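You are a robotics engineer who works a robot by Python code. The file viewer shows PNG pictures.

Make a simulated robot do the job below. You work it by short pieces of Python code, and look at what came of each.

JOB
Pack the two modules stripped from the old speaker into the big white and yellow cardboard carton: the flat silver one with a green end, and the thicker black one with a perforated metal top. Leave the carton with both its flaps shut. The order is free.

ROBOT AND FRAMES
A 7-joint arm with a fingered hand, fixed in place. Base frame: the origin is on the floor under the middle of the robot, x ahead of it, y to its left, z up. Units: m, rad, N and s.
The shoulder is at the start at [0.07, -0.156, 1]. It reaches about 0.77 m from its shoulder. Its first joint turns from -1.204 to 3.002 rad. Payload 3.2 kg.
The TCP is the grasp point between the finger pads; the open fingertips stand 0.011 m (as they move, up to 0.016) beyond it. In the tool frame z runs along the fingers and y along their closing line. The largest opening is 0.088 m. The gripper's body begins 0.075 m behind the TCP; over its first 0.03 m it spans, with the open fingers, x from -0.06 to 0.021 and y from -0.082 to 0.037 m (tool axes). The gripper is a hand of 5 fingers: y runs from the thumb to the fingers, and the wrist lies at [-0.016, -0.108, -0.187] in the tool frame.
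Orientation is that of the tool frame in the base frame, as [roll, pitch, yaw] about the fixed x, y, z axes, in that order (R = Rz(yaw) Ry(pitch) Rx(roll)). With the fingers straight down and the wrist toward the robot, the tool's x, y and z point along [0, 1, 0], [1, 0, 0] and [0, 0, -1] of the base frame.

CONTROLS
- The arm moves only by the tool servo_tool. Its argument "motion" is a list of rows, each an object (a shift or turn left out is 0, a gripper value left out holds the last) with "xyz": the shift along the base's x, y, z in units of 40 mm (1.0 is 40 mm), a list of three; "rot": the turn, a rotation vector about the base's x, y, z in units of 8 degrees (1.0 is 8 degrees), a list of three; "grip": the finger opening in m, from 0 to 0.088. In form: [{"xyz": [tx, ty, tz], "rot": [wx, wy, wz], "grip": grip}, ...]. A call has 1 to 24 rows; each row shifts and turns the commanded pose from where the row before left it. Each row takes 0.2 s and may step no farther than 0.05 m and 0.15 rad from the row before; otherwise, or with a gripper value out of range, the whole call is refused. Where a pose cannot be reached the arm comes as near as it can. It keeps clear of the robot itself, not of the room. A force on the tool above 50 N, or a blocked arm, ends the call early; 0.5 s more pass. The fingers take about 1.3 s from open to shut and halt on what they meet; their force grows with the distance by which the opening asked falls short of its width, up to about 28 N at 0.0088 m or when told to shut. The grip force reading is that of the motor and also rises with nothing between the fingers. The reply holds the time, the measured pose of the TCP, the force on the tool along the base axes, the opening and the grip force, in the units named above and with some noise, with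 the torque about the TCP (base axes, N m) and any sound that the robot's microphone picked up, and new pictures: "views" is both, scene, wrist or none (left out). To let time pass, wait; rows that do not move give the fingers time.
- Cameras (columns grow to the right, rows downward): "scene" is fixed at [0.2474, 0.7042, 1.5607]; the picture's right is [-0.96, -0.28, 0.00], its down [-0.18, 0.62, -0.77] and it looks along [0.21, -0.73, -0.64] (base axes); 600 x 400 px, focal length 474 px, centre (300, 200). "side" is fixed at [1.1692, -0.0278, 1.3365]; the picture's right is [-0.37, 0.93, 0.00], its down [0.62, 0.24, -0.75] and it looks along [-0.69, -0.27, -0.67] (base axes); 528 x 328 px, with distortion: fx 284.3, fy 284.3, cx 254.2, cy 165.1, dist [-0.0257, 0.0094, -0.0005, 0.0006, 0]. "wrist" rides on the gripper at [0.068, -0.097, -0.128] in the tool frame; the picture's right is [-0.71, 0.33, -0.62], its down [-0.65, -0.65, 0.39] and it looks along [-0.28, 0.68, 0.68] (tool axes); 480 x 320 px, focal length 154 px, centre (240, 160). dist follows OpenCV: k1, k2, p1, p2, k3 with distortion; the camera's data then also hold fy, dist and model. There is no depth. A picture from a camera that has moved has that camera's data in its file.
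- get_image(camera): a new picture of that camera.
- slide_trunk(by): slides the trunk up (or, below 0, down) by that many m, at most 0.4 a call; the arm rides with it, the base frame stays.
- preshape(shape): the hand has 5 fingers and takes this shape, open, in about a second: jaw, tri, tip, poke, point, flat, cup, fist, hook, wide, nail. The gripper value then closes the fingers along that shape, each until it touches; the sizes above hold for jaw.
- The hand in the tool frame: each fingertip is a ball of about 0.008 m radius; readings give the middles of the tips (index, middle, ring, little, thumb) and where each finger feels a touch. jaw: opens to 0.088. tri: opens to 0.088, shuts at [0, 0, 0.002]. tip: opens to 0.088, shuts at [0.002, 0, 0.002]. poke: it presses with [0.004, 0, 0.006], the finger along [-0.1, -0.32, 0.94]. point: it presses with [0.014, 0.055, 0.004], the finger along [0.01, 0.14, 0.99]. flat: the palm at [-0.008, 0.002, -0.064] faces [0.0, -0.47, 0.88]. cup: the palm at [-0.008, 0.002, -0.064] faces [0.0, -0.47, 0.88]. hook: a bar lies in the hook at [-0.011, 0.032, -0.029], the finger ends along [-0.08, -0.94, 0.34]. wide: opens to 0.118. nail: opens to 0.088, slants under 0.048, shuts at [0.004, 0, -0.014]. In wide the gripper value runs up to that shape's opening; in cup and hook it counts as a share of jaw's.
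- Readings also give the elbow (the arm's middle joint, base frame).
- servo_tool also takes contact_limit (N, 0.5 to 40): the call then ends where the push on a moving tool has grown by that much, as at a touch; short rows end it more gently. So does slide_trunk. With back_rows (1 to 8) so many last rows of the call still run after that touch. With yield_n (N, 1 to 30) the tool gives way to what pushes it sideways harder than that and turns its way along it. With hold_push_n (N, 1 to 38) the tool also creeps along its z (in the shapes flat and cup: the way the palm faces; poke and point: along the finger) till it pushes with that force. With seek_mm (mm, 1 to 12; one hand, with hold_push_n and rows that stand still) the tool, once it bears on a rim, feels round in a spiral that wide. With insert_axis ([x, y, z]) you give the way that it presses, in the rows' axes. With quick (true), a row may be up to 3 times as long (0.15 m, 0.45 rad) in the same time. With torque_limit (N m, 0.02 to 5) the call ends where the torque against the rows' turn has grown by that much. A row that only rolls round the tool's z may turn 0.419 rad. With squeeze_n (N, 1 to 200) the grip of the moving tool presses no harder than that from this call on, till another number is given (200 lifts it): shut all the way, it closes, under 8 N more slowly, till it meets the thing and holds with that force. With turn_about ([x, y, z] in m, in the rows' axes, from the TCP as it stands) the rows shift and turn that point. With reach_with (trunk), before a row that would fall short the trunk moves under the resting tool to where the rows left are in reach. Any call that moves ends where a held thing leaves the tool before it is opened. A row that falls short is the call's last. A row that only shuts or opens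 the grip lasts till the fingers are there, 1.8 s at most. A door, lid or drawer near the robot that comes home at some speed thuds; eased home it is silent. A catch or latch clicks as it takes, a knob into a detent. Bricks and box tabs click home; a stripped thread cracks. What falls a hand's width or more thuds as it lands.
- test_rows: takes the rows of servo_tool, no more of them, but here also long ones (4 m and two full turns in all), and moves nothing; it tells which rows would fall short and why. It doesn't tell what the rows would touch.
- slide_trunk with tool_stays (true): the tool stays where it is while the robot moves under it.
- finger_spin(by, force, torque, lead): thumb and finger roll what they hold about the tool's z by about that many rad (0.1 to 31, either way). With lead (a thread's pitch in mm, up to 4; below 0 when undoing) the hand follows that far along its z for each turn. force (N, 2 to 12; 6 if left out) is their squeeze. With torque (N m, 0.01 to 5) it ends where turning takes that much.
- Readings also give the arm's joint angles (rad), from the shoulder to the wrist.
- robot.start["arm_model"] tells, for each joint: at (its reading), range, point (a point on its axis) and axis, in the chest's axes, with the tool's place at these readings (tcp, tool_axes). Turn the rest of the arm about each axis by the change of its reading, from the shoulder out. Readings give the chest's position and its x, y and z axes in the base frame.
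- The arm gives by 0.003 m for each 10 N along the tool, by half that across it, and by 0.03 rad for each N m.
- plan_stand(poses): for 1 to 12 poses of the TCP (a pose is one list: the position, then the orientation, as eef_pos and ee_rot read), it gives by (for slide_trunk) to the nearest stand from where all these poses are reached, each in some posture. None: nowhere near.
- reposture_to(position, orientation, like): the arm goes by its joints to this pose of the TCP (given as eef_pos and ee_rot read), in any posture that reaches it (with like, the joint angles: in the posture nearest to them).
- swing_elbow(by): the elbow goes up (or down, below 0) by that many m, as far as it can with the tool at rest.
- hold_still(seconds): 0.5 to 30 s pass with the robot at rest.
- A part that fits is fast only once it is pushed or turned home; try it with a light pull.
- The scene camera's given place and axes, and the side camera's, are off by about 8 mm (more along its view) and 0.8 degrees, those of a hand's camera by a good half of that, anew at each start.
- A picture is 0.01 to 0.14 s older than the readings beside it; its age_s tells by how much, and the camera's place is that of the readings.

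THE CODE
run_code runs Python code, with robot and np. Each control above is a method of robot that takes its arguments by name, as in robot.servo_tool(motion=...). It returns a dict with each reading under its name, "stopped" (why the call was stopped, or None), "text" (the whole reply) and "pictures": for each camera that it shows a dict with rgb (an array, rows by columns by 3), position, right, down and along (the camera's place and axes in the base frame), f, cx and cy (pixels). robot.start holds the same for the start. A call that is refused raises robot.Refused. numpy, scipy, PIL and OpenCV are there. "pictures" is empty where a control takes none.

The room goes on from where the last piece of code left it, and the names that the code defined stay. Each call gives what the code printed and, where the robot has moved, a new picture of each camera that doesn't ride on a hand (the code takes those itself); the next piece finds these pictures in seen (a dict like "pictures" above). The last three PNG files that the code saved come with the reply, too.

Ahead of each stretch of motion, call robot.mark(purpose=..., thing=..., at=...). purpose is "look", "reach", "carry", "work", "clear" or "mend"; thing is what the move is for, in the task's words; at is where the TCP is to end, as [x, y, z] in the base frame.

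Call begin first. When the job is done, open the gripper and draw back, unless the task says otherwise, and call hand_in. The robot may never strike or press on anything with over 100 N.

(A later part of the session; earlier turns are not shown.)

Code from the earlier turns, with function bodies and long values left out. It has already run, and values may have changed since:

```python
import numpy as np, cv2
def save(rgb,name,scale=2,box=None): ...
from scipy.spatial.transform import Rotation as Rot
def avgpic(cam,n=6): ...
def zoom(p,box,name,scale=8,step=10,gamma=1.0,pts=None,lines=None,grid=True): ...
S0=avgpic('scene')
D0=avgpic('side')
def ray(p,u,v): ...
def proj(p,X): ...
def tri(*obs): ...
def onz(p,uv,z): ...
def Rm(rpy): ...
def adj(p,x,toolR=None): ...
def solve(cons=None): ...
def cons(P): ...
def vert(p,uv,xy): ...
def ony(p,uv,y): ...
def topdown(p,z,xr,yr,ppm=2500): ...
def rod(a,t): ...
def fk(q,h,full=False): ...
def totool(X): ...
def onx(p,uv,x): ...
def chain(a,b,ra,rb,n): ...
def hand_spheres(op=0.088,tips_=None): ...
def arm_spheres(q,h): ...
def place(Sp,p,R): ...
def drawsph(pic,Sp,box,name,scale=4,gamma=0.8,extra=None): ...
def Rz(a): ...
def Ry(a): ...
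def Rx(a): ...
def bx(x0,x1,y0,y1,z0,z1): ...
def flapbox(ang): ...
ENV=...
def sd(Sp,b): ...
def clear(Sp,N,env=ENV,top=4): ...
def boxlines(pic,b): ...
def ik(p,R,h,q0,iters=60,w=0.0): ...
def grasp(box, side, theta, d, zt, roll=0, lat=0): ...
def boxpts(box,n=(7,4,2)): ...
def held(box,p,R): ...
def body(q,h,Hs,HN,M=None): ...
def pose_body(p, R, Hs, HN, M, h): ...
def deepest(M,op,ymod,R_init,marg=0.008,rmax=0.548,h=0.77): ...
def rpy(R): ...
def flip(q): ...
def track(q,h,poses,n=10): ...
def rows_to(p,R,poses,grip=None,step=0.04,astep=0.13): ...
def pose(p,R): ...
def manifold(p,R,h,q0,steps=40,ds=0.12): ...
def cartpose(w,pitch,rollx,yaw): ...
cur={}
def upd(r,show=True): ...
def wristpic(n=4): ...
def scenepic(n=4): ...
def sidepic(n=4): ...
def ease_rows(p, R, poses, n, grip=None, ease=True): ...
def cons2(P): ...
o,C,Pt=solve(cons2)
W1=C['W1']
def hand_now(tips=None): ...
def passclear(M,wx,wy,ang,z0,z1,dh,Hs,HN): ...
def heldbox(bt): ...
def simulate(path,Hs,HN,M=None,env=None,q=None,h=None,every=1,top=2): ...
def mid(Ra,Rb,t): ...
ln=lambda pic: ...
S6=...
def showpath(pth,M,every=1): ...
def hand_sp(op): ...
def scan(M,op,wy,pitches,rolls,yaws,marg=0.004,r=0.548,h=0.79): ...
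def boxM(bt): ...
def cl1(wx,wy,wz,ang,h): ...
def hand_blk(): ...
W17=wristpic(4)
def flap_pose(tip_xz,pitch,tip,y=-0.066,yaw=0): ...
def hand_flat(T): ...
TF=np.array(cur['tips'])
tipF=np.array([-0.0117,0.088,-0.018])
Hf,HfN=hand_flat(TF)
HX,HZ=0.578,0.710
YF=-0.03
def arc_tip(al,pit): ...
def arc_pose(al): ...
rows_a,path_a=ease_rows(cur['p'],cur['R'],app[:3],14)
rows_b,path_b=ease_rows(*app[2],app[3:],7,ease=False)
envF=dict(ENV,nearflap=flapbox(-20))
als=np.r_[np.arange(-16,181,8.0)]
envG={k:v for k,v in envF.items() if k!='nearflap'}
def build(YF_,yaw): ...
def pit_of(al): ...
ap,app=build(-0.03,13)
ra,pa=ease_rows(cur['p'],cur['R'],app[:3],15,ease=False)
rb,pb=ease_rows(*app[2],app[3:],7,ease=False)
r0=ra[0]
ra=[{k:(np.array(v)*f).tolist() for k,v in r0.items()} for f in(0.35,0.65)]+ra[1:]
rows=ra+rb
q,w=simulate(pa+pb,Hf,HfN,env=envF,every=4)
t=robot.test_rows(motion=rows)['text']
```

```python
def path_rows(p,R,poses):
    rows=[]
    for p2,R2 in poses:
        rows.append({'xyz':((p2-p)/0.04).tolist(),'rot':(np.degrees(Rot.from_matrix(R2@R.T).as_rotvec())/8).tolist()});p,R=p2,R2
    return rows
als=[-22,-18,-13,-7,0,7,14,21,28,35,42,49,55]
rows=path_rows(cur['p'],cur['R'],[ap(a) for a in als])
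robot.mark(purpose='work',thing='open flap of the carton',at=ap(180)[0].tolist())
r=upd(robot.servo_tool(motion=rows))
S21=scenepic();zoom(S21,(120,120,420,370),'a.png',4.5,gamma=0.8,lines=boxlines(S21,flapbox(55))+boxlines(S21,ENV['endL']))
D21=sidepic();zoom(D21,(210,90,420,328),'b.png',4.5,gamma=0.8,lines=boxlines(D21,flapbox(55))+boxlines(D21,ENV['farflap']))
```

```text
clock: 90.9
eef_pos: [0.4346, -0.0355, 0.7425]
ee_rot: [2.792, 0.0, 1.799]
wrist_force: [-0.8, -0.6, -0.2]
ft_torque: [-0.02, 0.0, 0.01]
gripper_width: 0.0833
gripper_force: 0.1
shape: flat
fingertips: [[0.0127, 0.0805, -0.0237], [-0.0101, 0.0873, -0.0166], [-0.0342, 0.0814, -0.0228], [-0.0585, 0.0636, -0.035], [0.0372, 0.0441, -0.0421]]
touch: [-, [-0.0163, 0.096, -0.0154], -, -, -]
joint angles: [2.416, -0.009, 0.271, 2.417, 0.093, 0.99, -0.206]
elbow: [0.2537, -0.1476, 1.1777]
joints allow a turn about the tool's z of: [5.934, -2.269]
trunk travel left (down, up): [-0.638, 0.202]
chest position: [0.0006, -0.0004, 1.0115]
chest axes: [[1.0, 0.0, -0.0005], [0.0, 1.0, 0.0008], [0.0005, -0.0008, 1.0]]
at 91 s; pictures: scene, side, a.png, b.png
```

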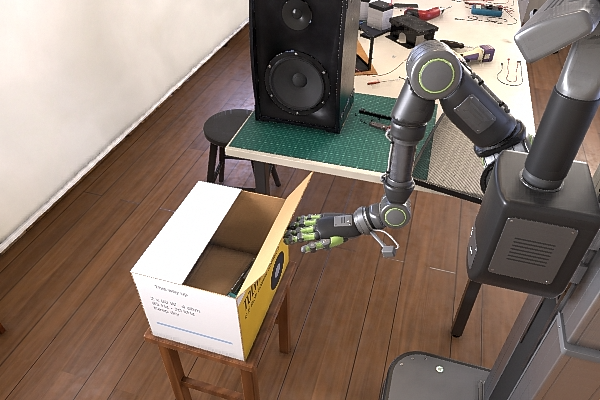

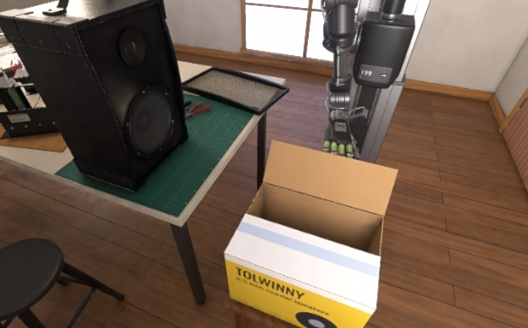

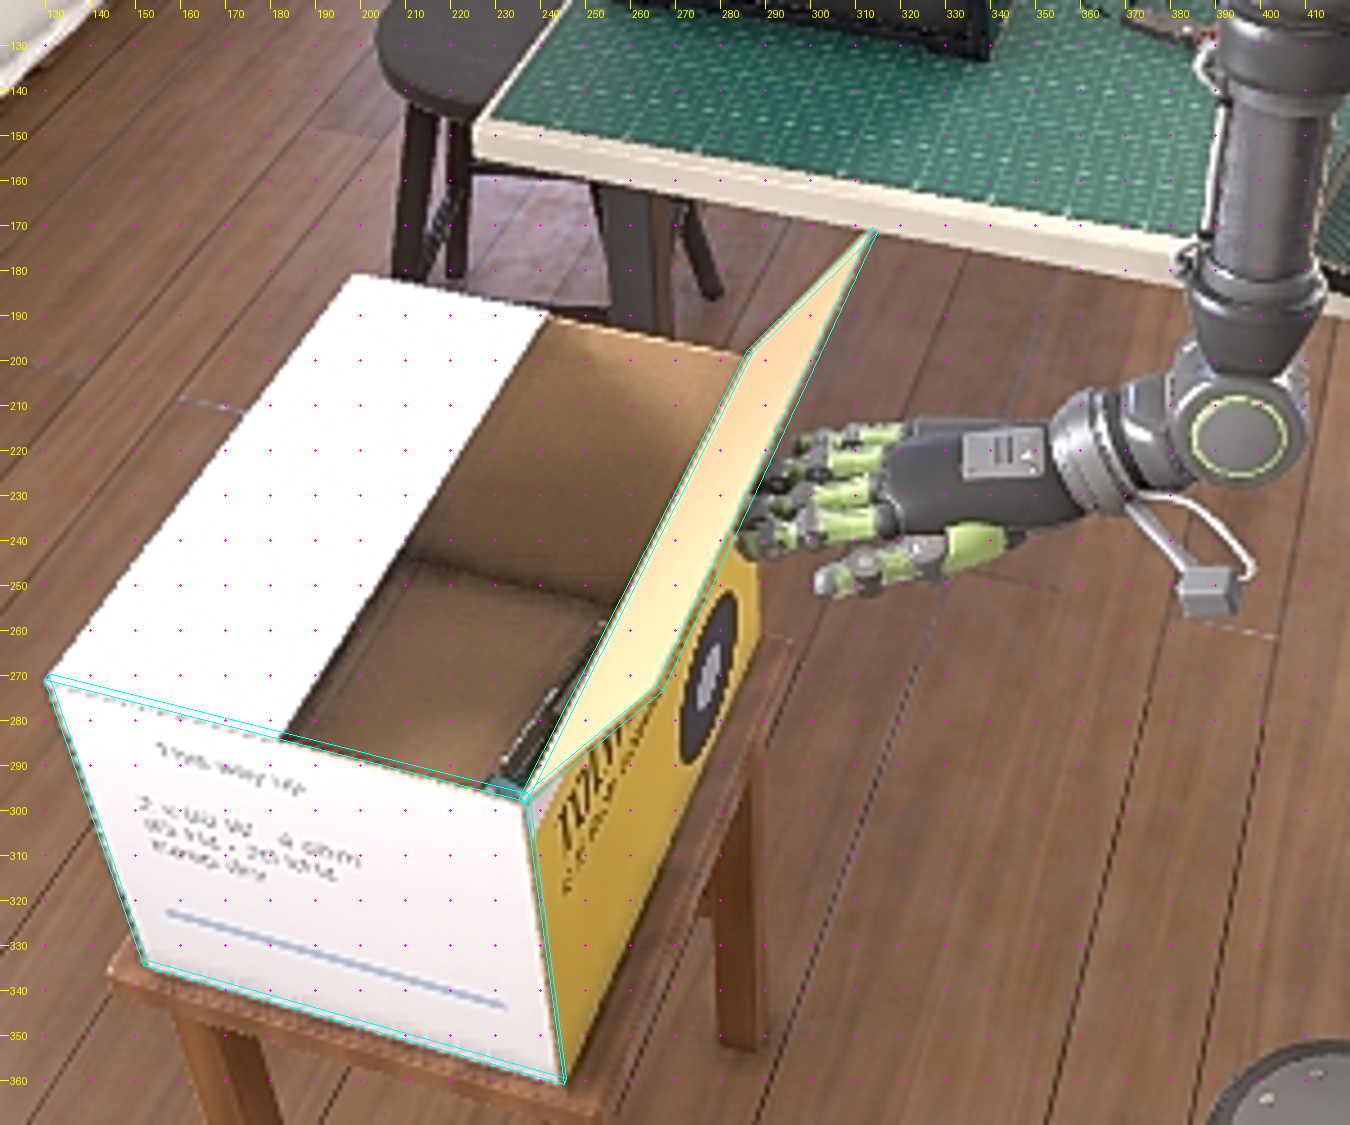

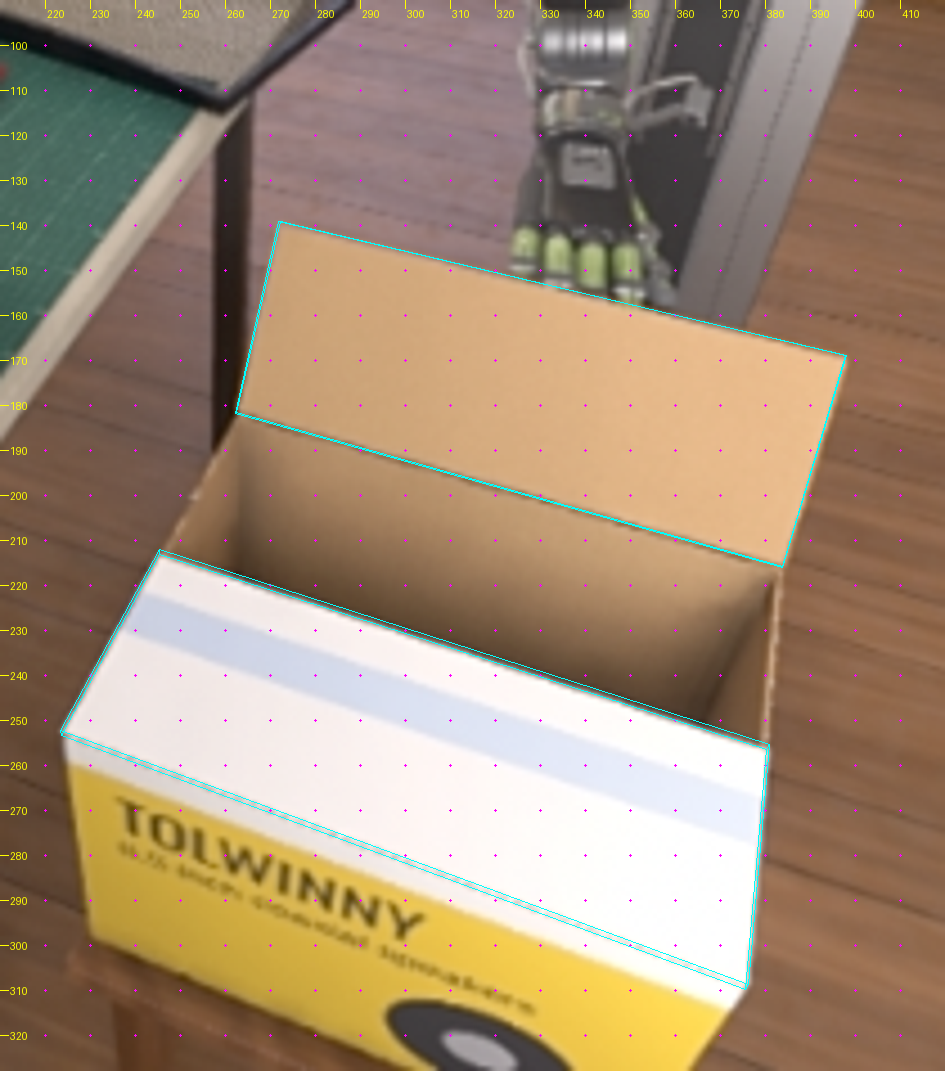

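```python
als=[59,65,72,80,88,96,104,112,120,128,136,144,151,158,164,168]
rows=path_rows(cur['p'],cur['R'],[ap(a) for a in als]);t=robot.test_rows(motion=rows)['text'];print(t)
if t.startswith('every row'):
    r=upd(robot.servo_tool(motion=rows))
    S22=scenepic();zoom(S22,(120,120,420,370),'a.png',4.5,gamma=1.3,lines=boxlines(S22,flapbox(168)))
    D22=sidepic();zoom(D22,(210,90,420,328),'b.png',4.5,gamma=1.3,lines=boxlines(D22,flapbox(168)))
```

```text
every row is in reach
fingertips at the last pose, as now bent (base frame): [[0.665, -0.007, 0.748], [0.677, -0.029, 0.742], [0.676, -0.053, 0.748], [0.664, -0.08, 0.76], [0.624, 0.008, 0.768]]
clock: 94.7
eef_pos: [0.5882, -0.0389, 0.7268]
ee_rot: [-3.1, -0.002, 1.799]
wrist_force: [0.0, -0.6, 0.2]
ft_torque: [0.02, -0.01, 0.02]
gripper_width: 0.0833
gripper_force: 0.1
shape: flat
fingertips: [[0.0127, 0.0805, -0.0237], [-0.0121, 0.087, -0.0162], [-0.0341, 0.082, -0.0239], [-0.0585, 0.0636, -0.035], [0.0372, 0.0441, -0.0421]]
joint angles: [2.21, -0.138, 0.117, 1.515, 0.208, -0.084, -0.251]
elbow: [0.2838, -0.1166, 1.1357]
joints allow a turn about the tool's z of: [0.175, -1.222]
trunk travel left (down, up): [-0.638, 0.202]
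chest position: [0.0013, -0.0003, 1.0115]
chest axes: [[1.0, 0.0, -0.0011], [0.0, 1.0, 0.0007], [0.0011, -0.0007, 1.0]]
at 95 s; pictures: scene, side, a.png, b.png
```

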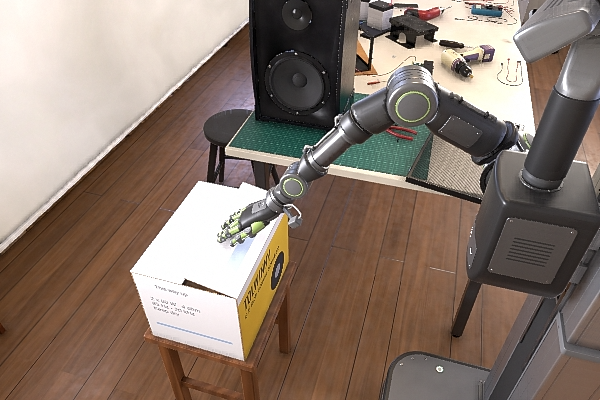

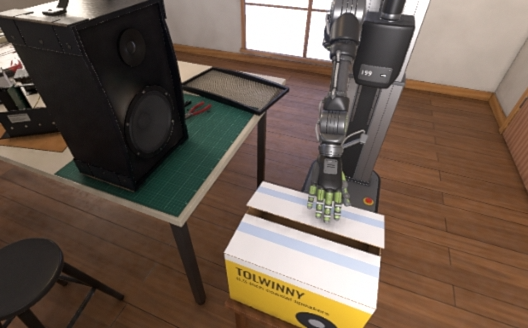

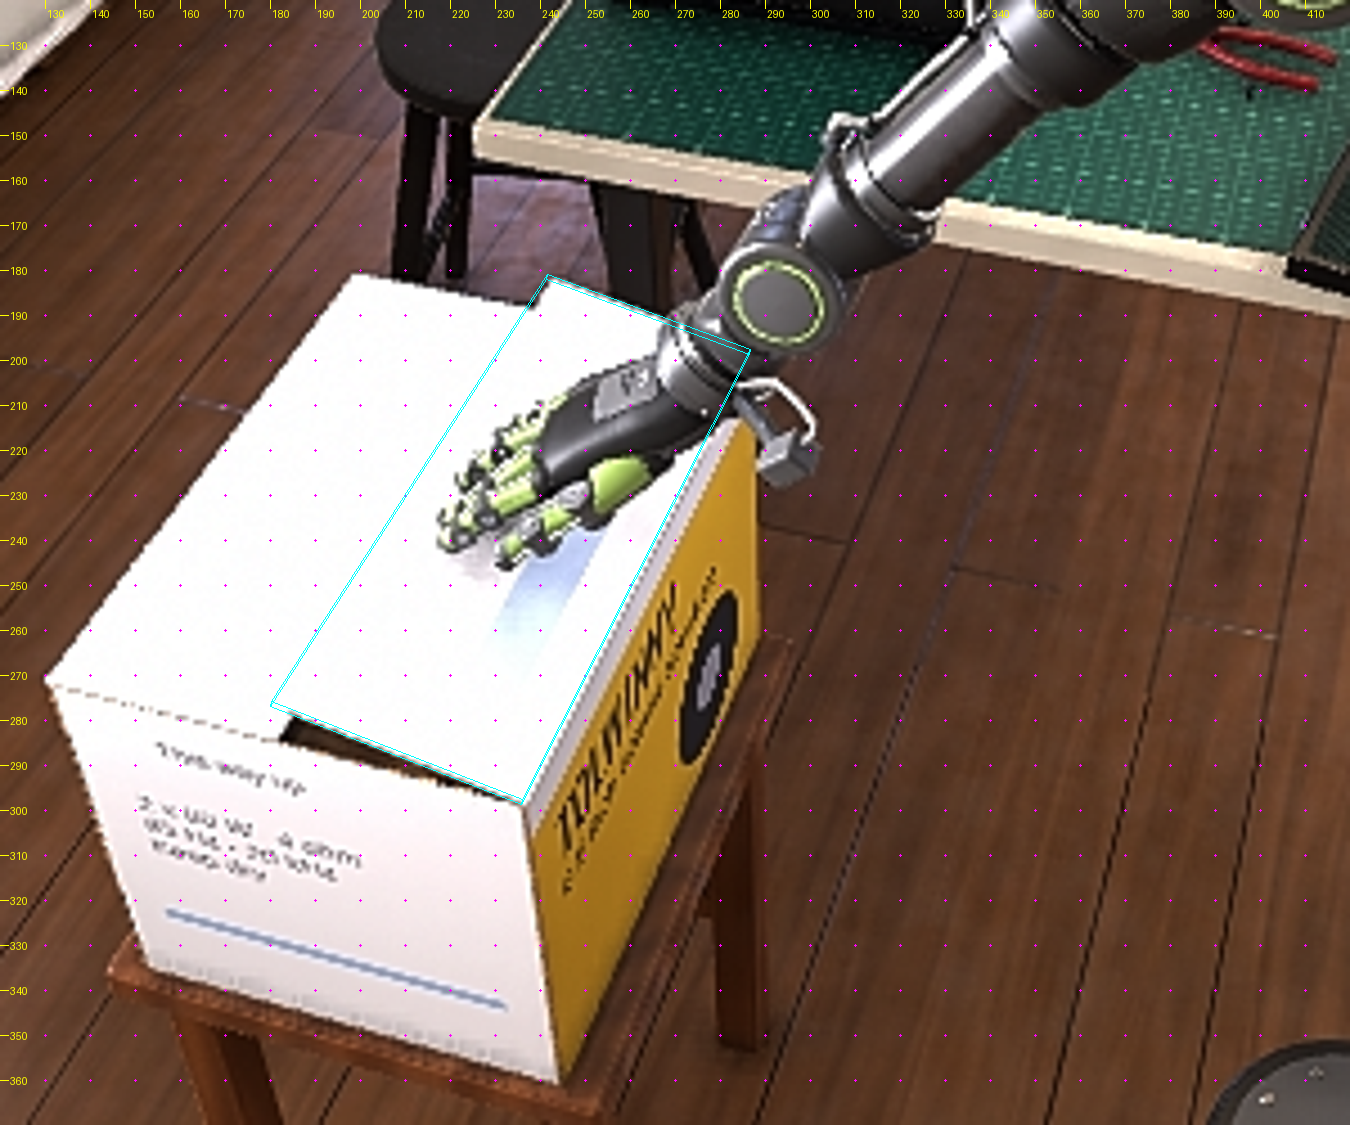

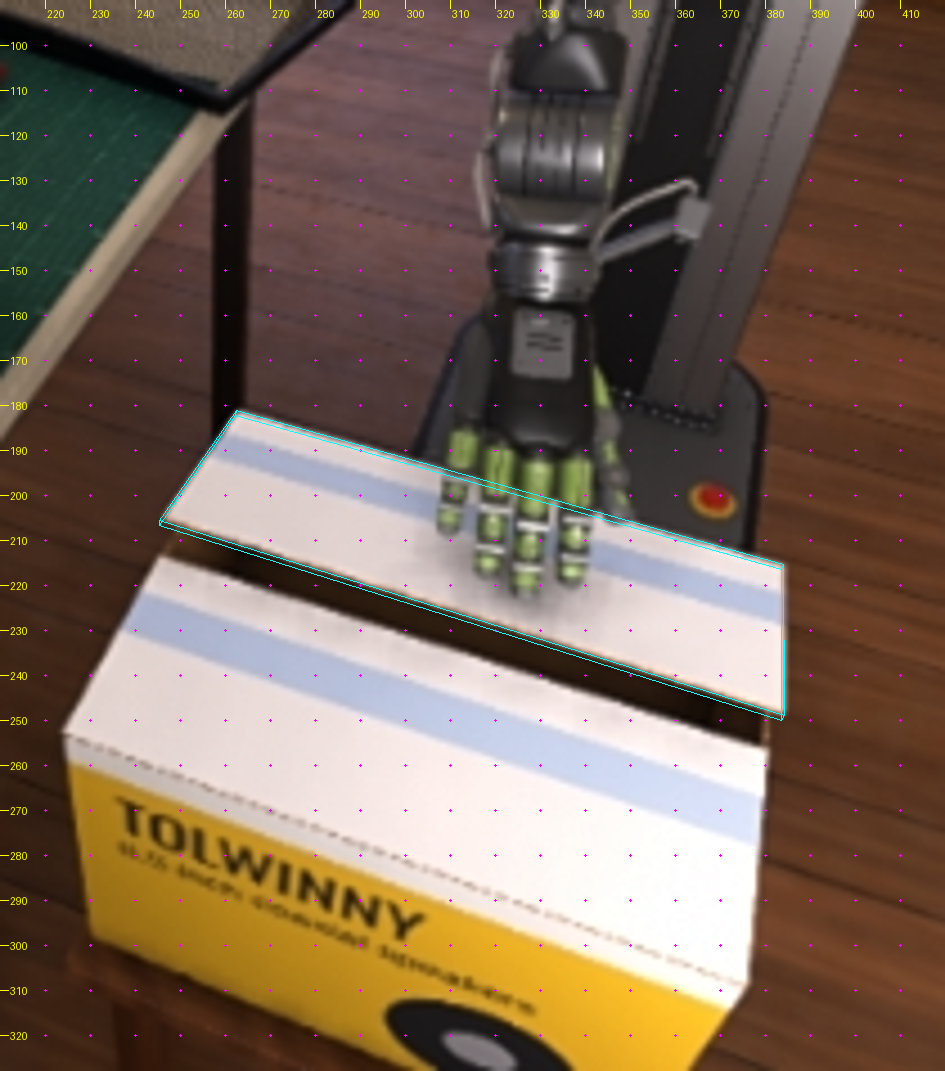

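```python
tipnow=cur['p']+cur['R']@cur['tips'][1];print(tipnow)
dz=0.7168-tipnow[2]
poses=[(cur['p']+np.array([0.004*min(1,f*1.5),0,dz*f]),cur['R']) for f in(0.3,0.55,0.75,0.9,1.0)]
r=upd(robot.servo_tool(motion=path_rows(cur['p'],cur['R'],poses),contact_limit=2.0))
print(cur['p']+cur['R']@cur['tips'][1])
S23=scenepic();zoom(S23,(120,160,330,370),'a.png',5,gamma=1.5)
D23=sidepic();zoom(D23,(210,150,400,328),'b.png',6,gamma=1.3)
```

```text
[ 0.6763 -0.0309  0.7393]
clock: 96.2
eef_pos: [0.5912, -0.0391, 0.7051]
ee_rot: [-3.1, -0.002, 1.798]
wrist_force: [1.3, 0.7, 0.9]
ft_torque: [-0.02, -0.02, 0.0]
gripper_width: 0.0833
gripper_force: 0.0
shape: flat
fingertips: [[0.0127, 0.0805, -0.0237], [-0.0121, 0.087, -0.0162], [-0.0341, 0.082, -0.0239], [-0.0585, 0.0636, -0.035], [0.0372, 0.0441, -0.0421]]
joint angles: [2.133, -0.141, 0.112, 1.466, 0.202, -0.056, -0.253]
elbow: [0.2894, -0.1175, 1.1175]
joints allow a turn about the tool's z of: [0.175, -1.222]
trunk travel left (down, up): [-0.638, 0.202]
chest position: [0.0012, -0.0002, 1.0115]
chest axes: [[1.0, 0.0, -0.0011], [0.0, 1.0, 0.0006], [0.0011, -0.0006, 1.0]]
heard: thud
[ 0.6793 -0.0312  0.7176]
at 96 s; pictures: scene, side, a.png, b.png
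```

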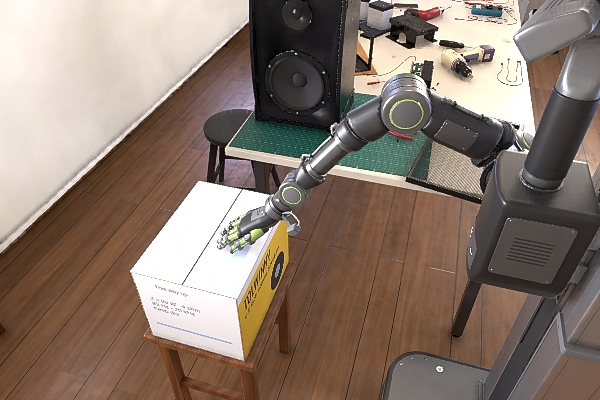

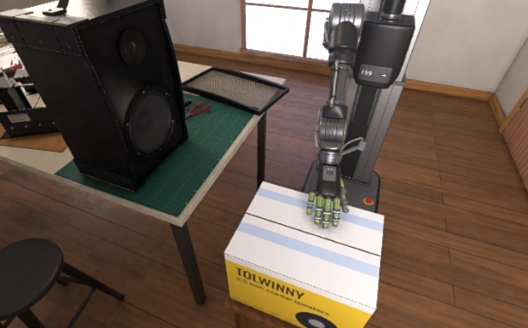

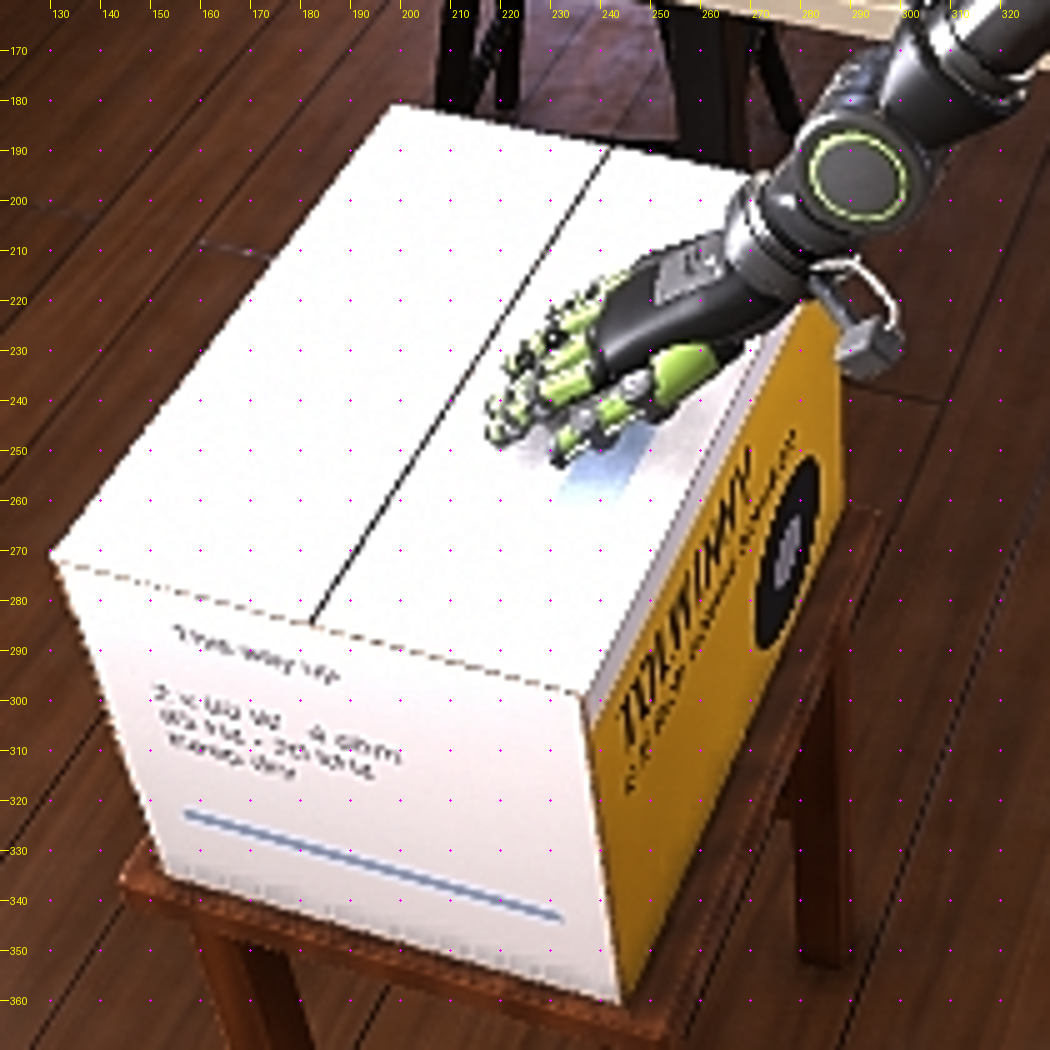

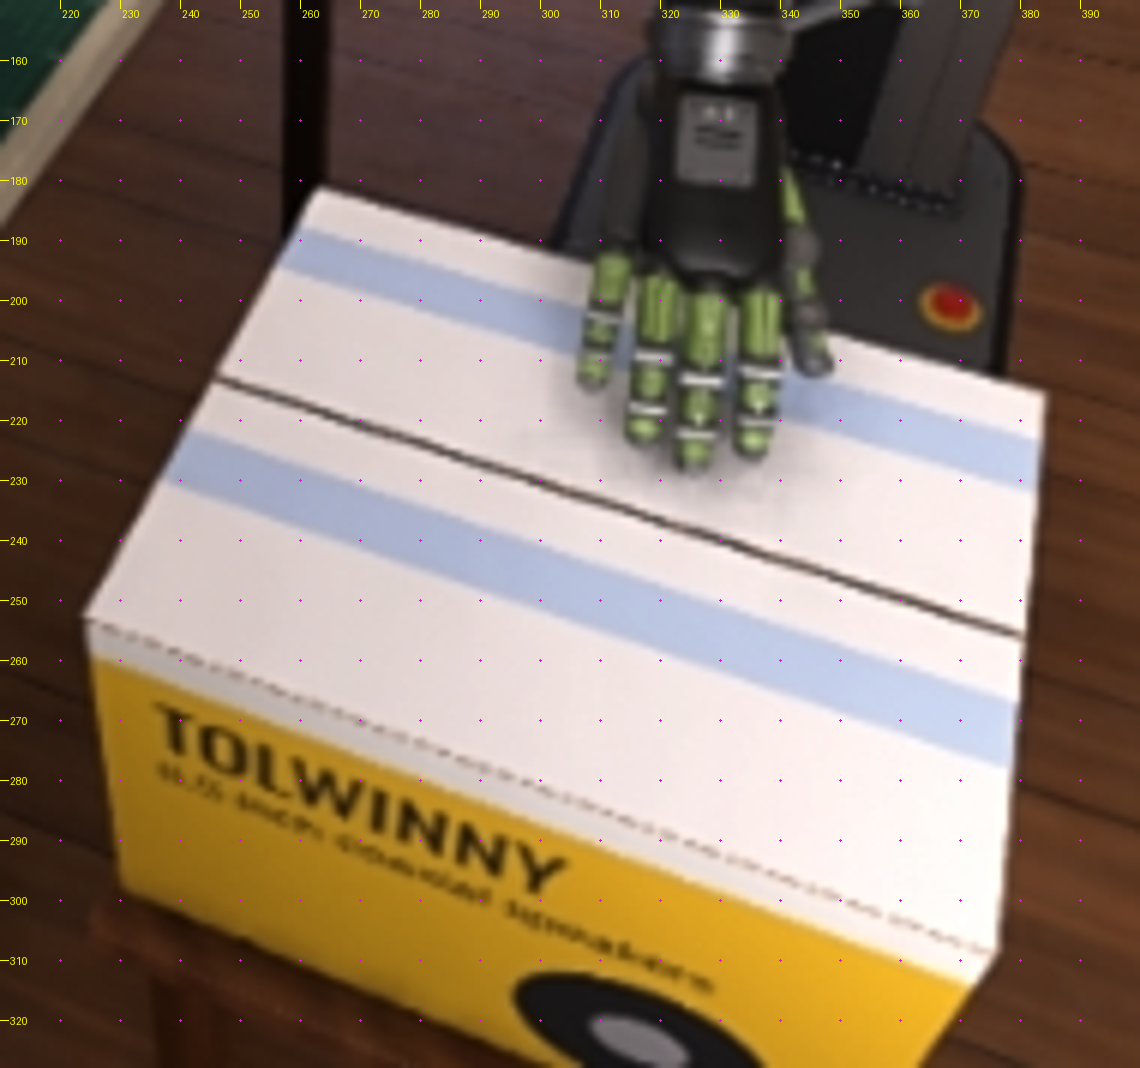

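```python
pe=cur['p']+np.array([-0.09,-0.015,0.17])
rows,path=ease_rows(cur['p'],cur['R'],[(cur['p']+np.array([-0.005,0,0.04]),cur['R']),(pe,cur['R'])],8)
print(robot.test_rows(motion=rows)['text'][:60])
robot.mark(purpose='clear',thing='carton',at=pe.tolist())
r=upd(robot.servo_tool(motion=rows))
S24=scenepic(6);D24=sidepic(6)
zoom(S24,(120,160,330,370),'a.png',5,gamma=1.5,pts=proj(S24,[Pt[k] for k in('A','B','C','Dd','E','F')]))
zoom(D24,(210,150,400,328),'b.png',6,gamma=1.3,pts=proj(D24,[Pt[k] for k in('A','B','C','Dd','E','F')]))
def df(a,b):
    a=a['rgb'].astype(float);b=b['rgb'].astype(float);b*=np.median(a.mean(2)/(b.mean(2)+1));return np.clip(np.abs(a-b)*3,0,255).astype(np.uint8)
Z=np.zeros((400,1128,3),np.uint8);Z[:,:600]=df(S0,S24);Z[:328,600:]=df(D0,D24);save(Z,'c.png',1.4)
```

```text
every row is in reach
fingertips at the last pose, as now be
clock: 98.3
eef_pos: [0.501, -0.0536, 0.8766]
ee_rot: [-3.102, -0.002, 1.798]
wrist_force: [-0.3, -0.1, -0.5]
ft_torque: [0.0, 0.02, 0.0]
gripper_width: 0.0833
gripper_force: 0.0
shape: flat
fingertips: [[0.0127, 0.0805, -0.0237], [-0.0121, 0.087, -0.0162], [-0.0341, 0.082, -0.0239], [-0.0585, 0.0636, -0.035], [0.0372, 0.0441, -0.0421]]
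joint angles: [2.878, -0.079, 0.168, 2.009, 0.206, -0.258, -0.218]
elbow: [0.1622, -0.1319, 1.2408]
joints allow a turn about the tool's z of: [0.175, -2.443]
trunk travel left (down, up): [-0.638, 0.202]
chest position: [0.0008, -0.0003, 1.0115]
chest axes: [[1.0, 0.0, -0.0007], [0.0, 1.0, 0.0007], [0.0007, -0.0007, 1.0]]
at 98 s; pictures: scene, side, a.png, b.png, c.png
```

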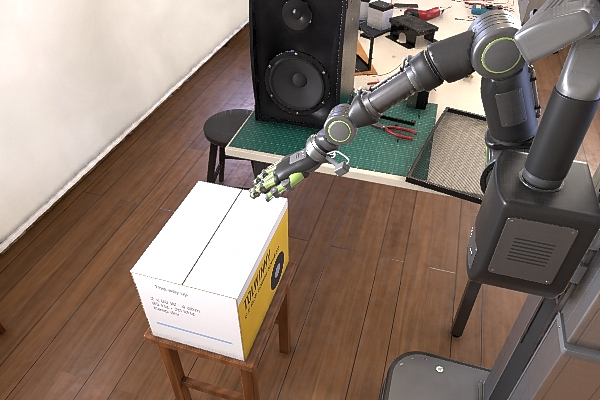

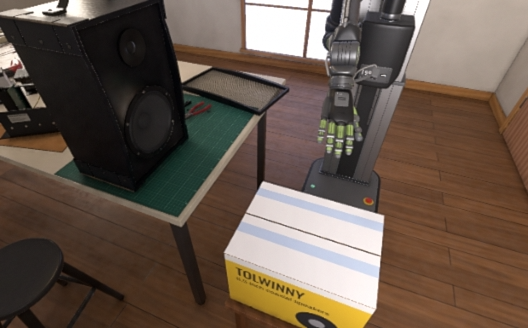

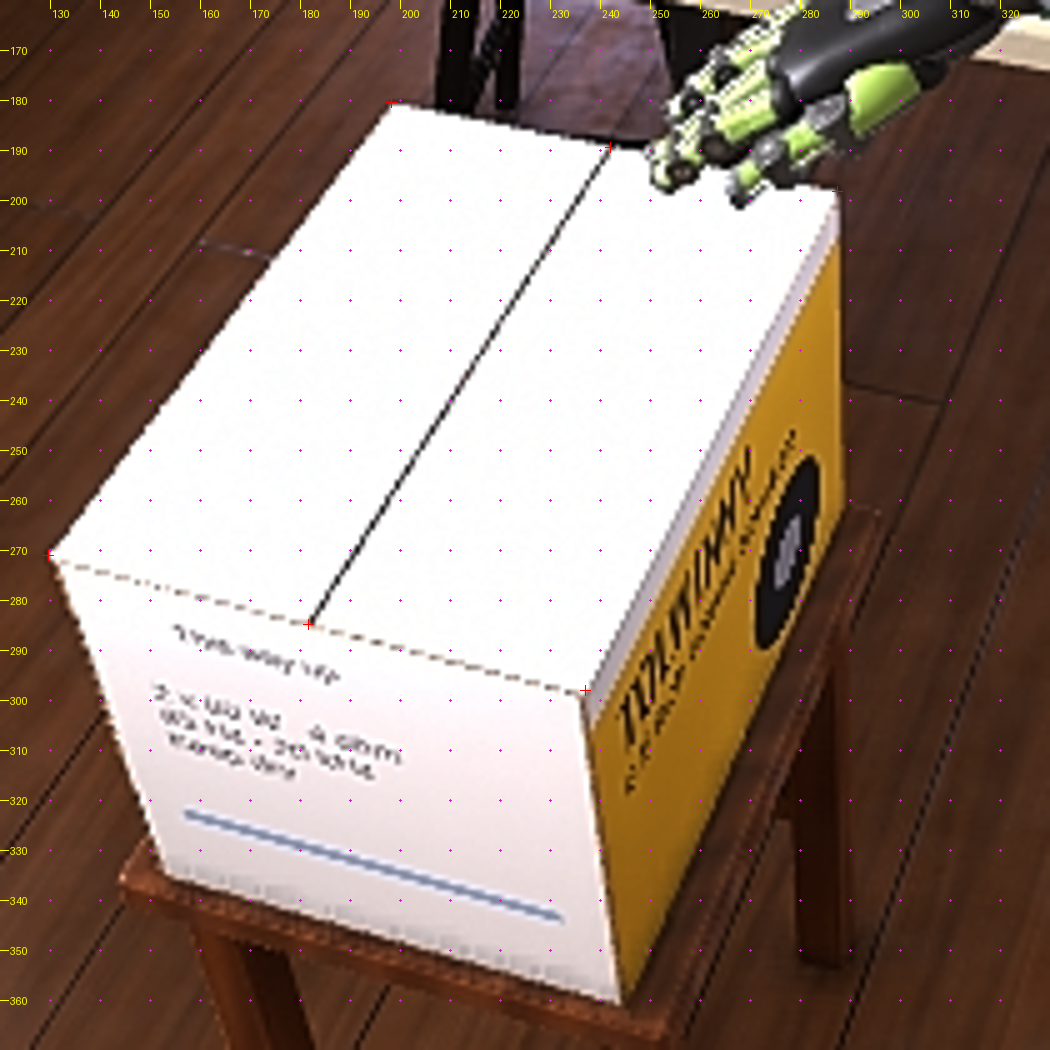

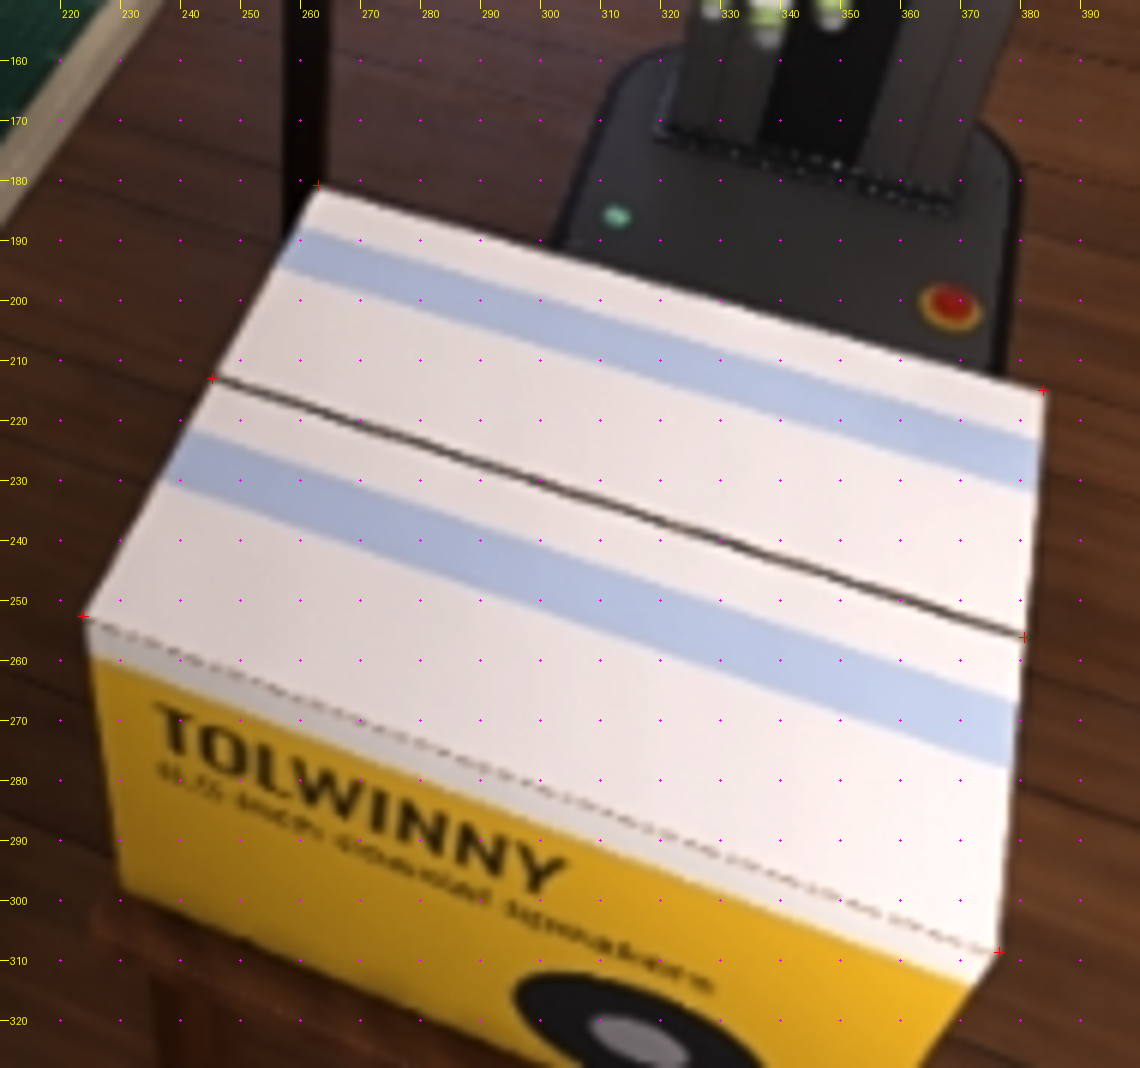

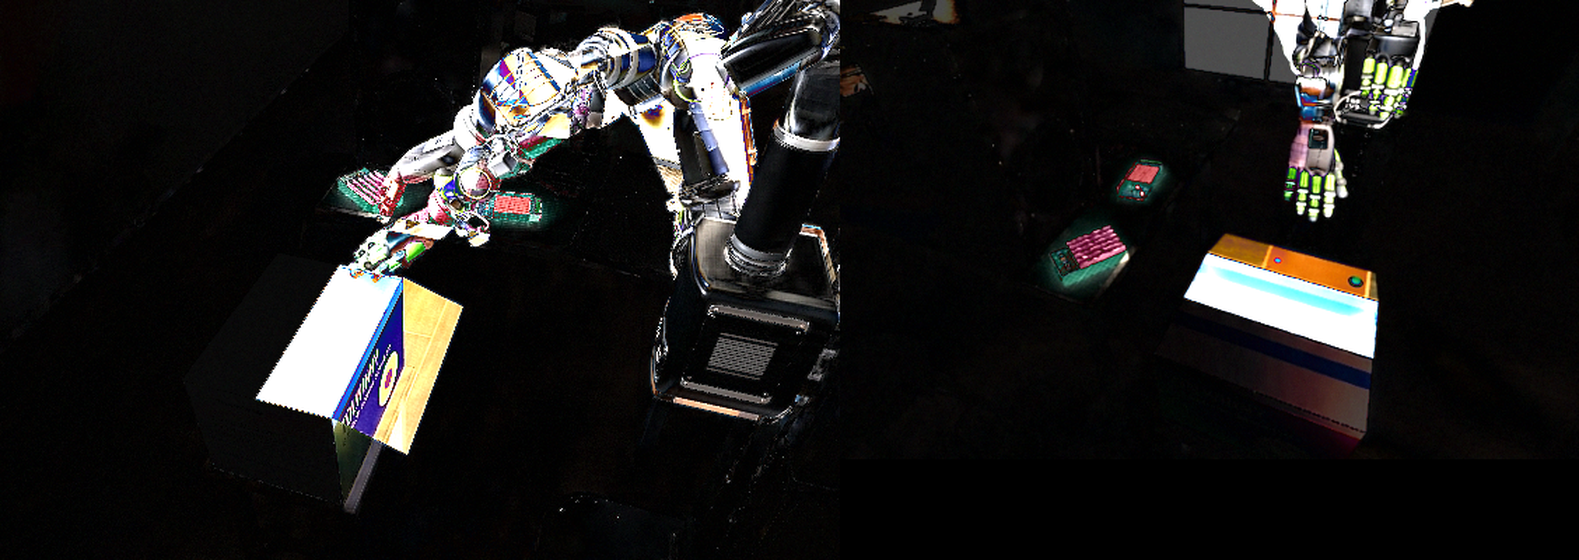

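```python
zoom(S6,(345,0,540,135),'a.png',7,gamma=0.7,grid=False)
zoom(W1,(235,40,380,150),'b.png',9,gamma=0.7,grid=False)
zoom(W17,(150,140,325,315),'c.png',6,gamma=0.7,grid=False)
```

```text
at 98 s; pictures: a.png, b.png, c.png
```

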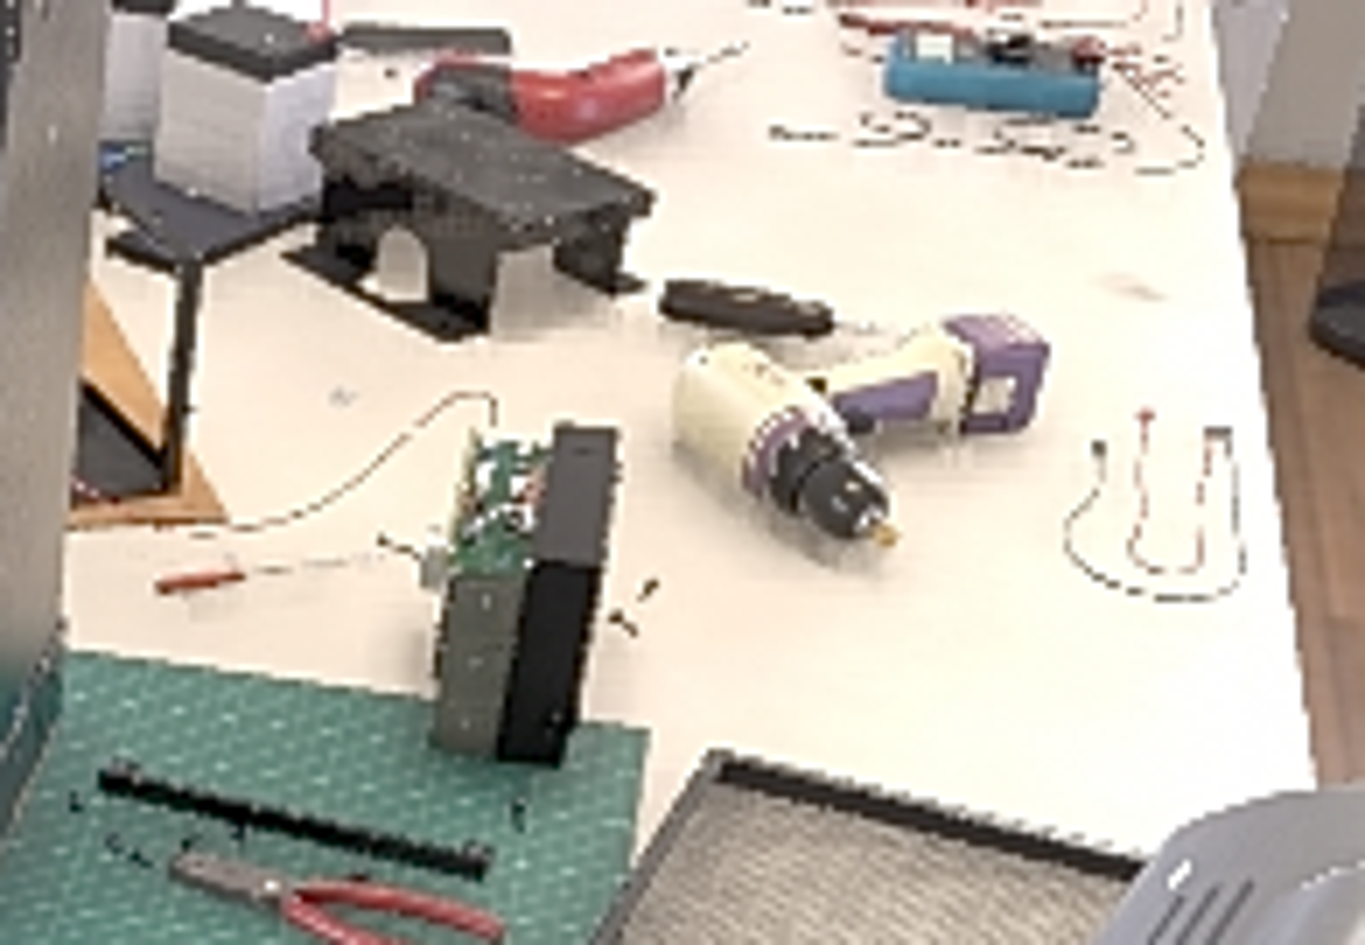

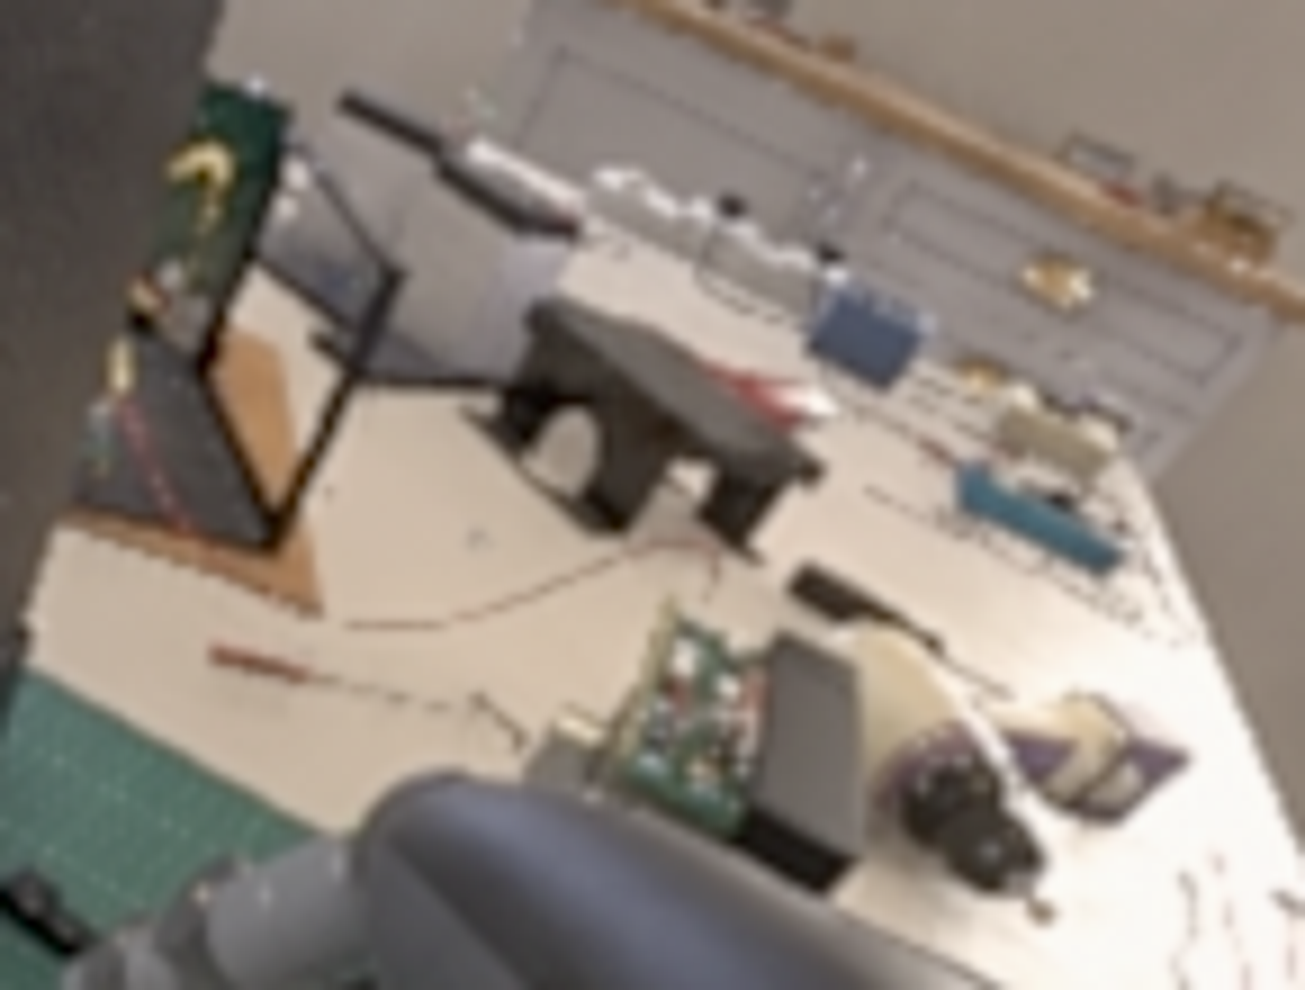

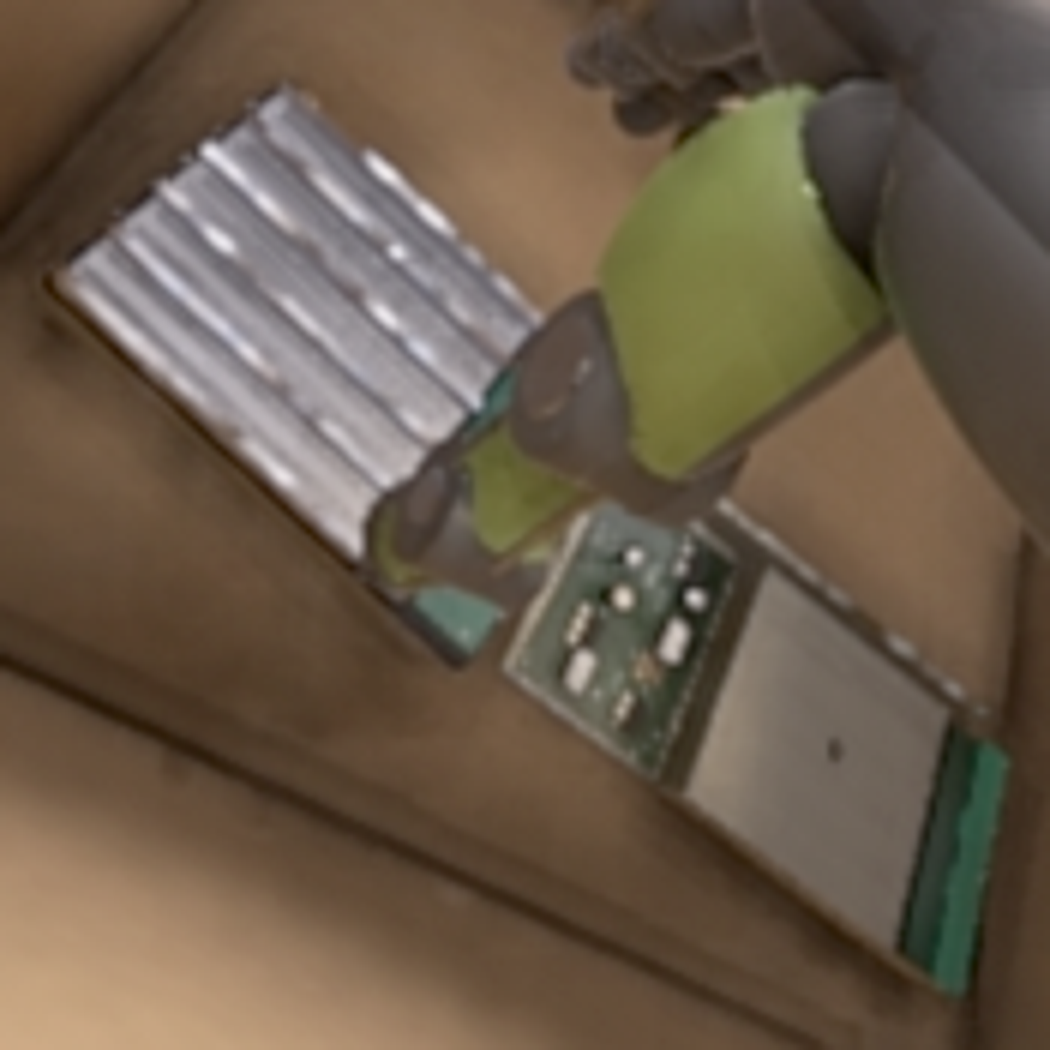

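Request:
hand_in()

```text
Handed in.
```

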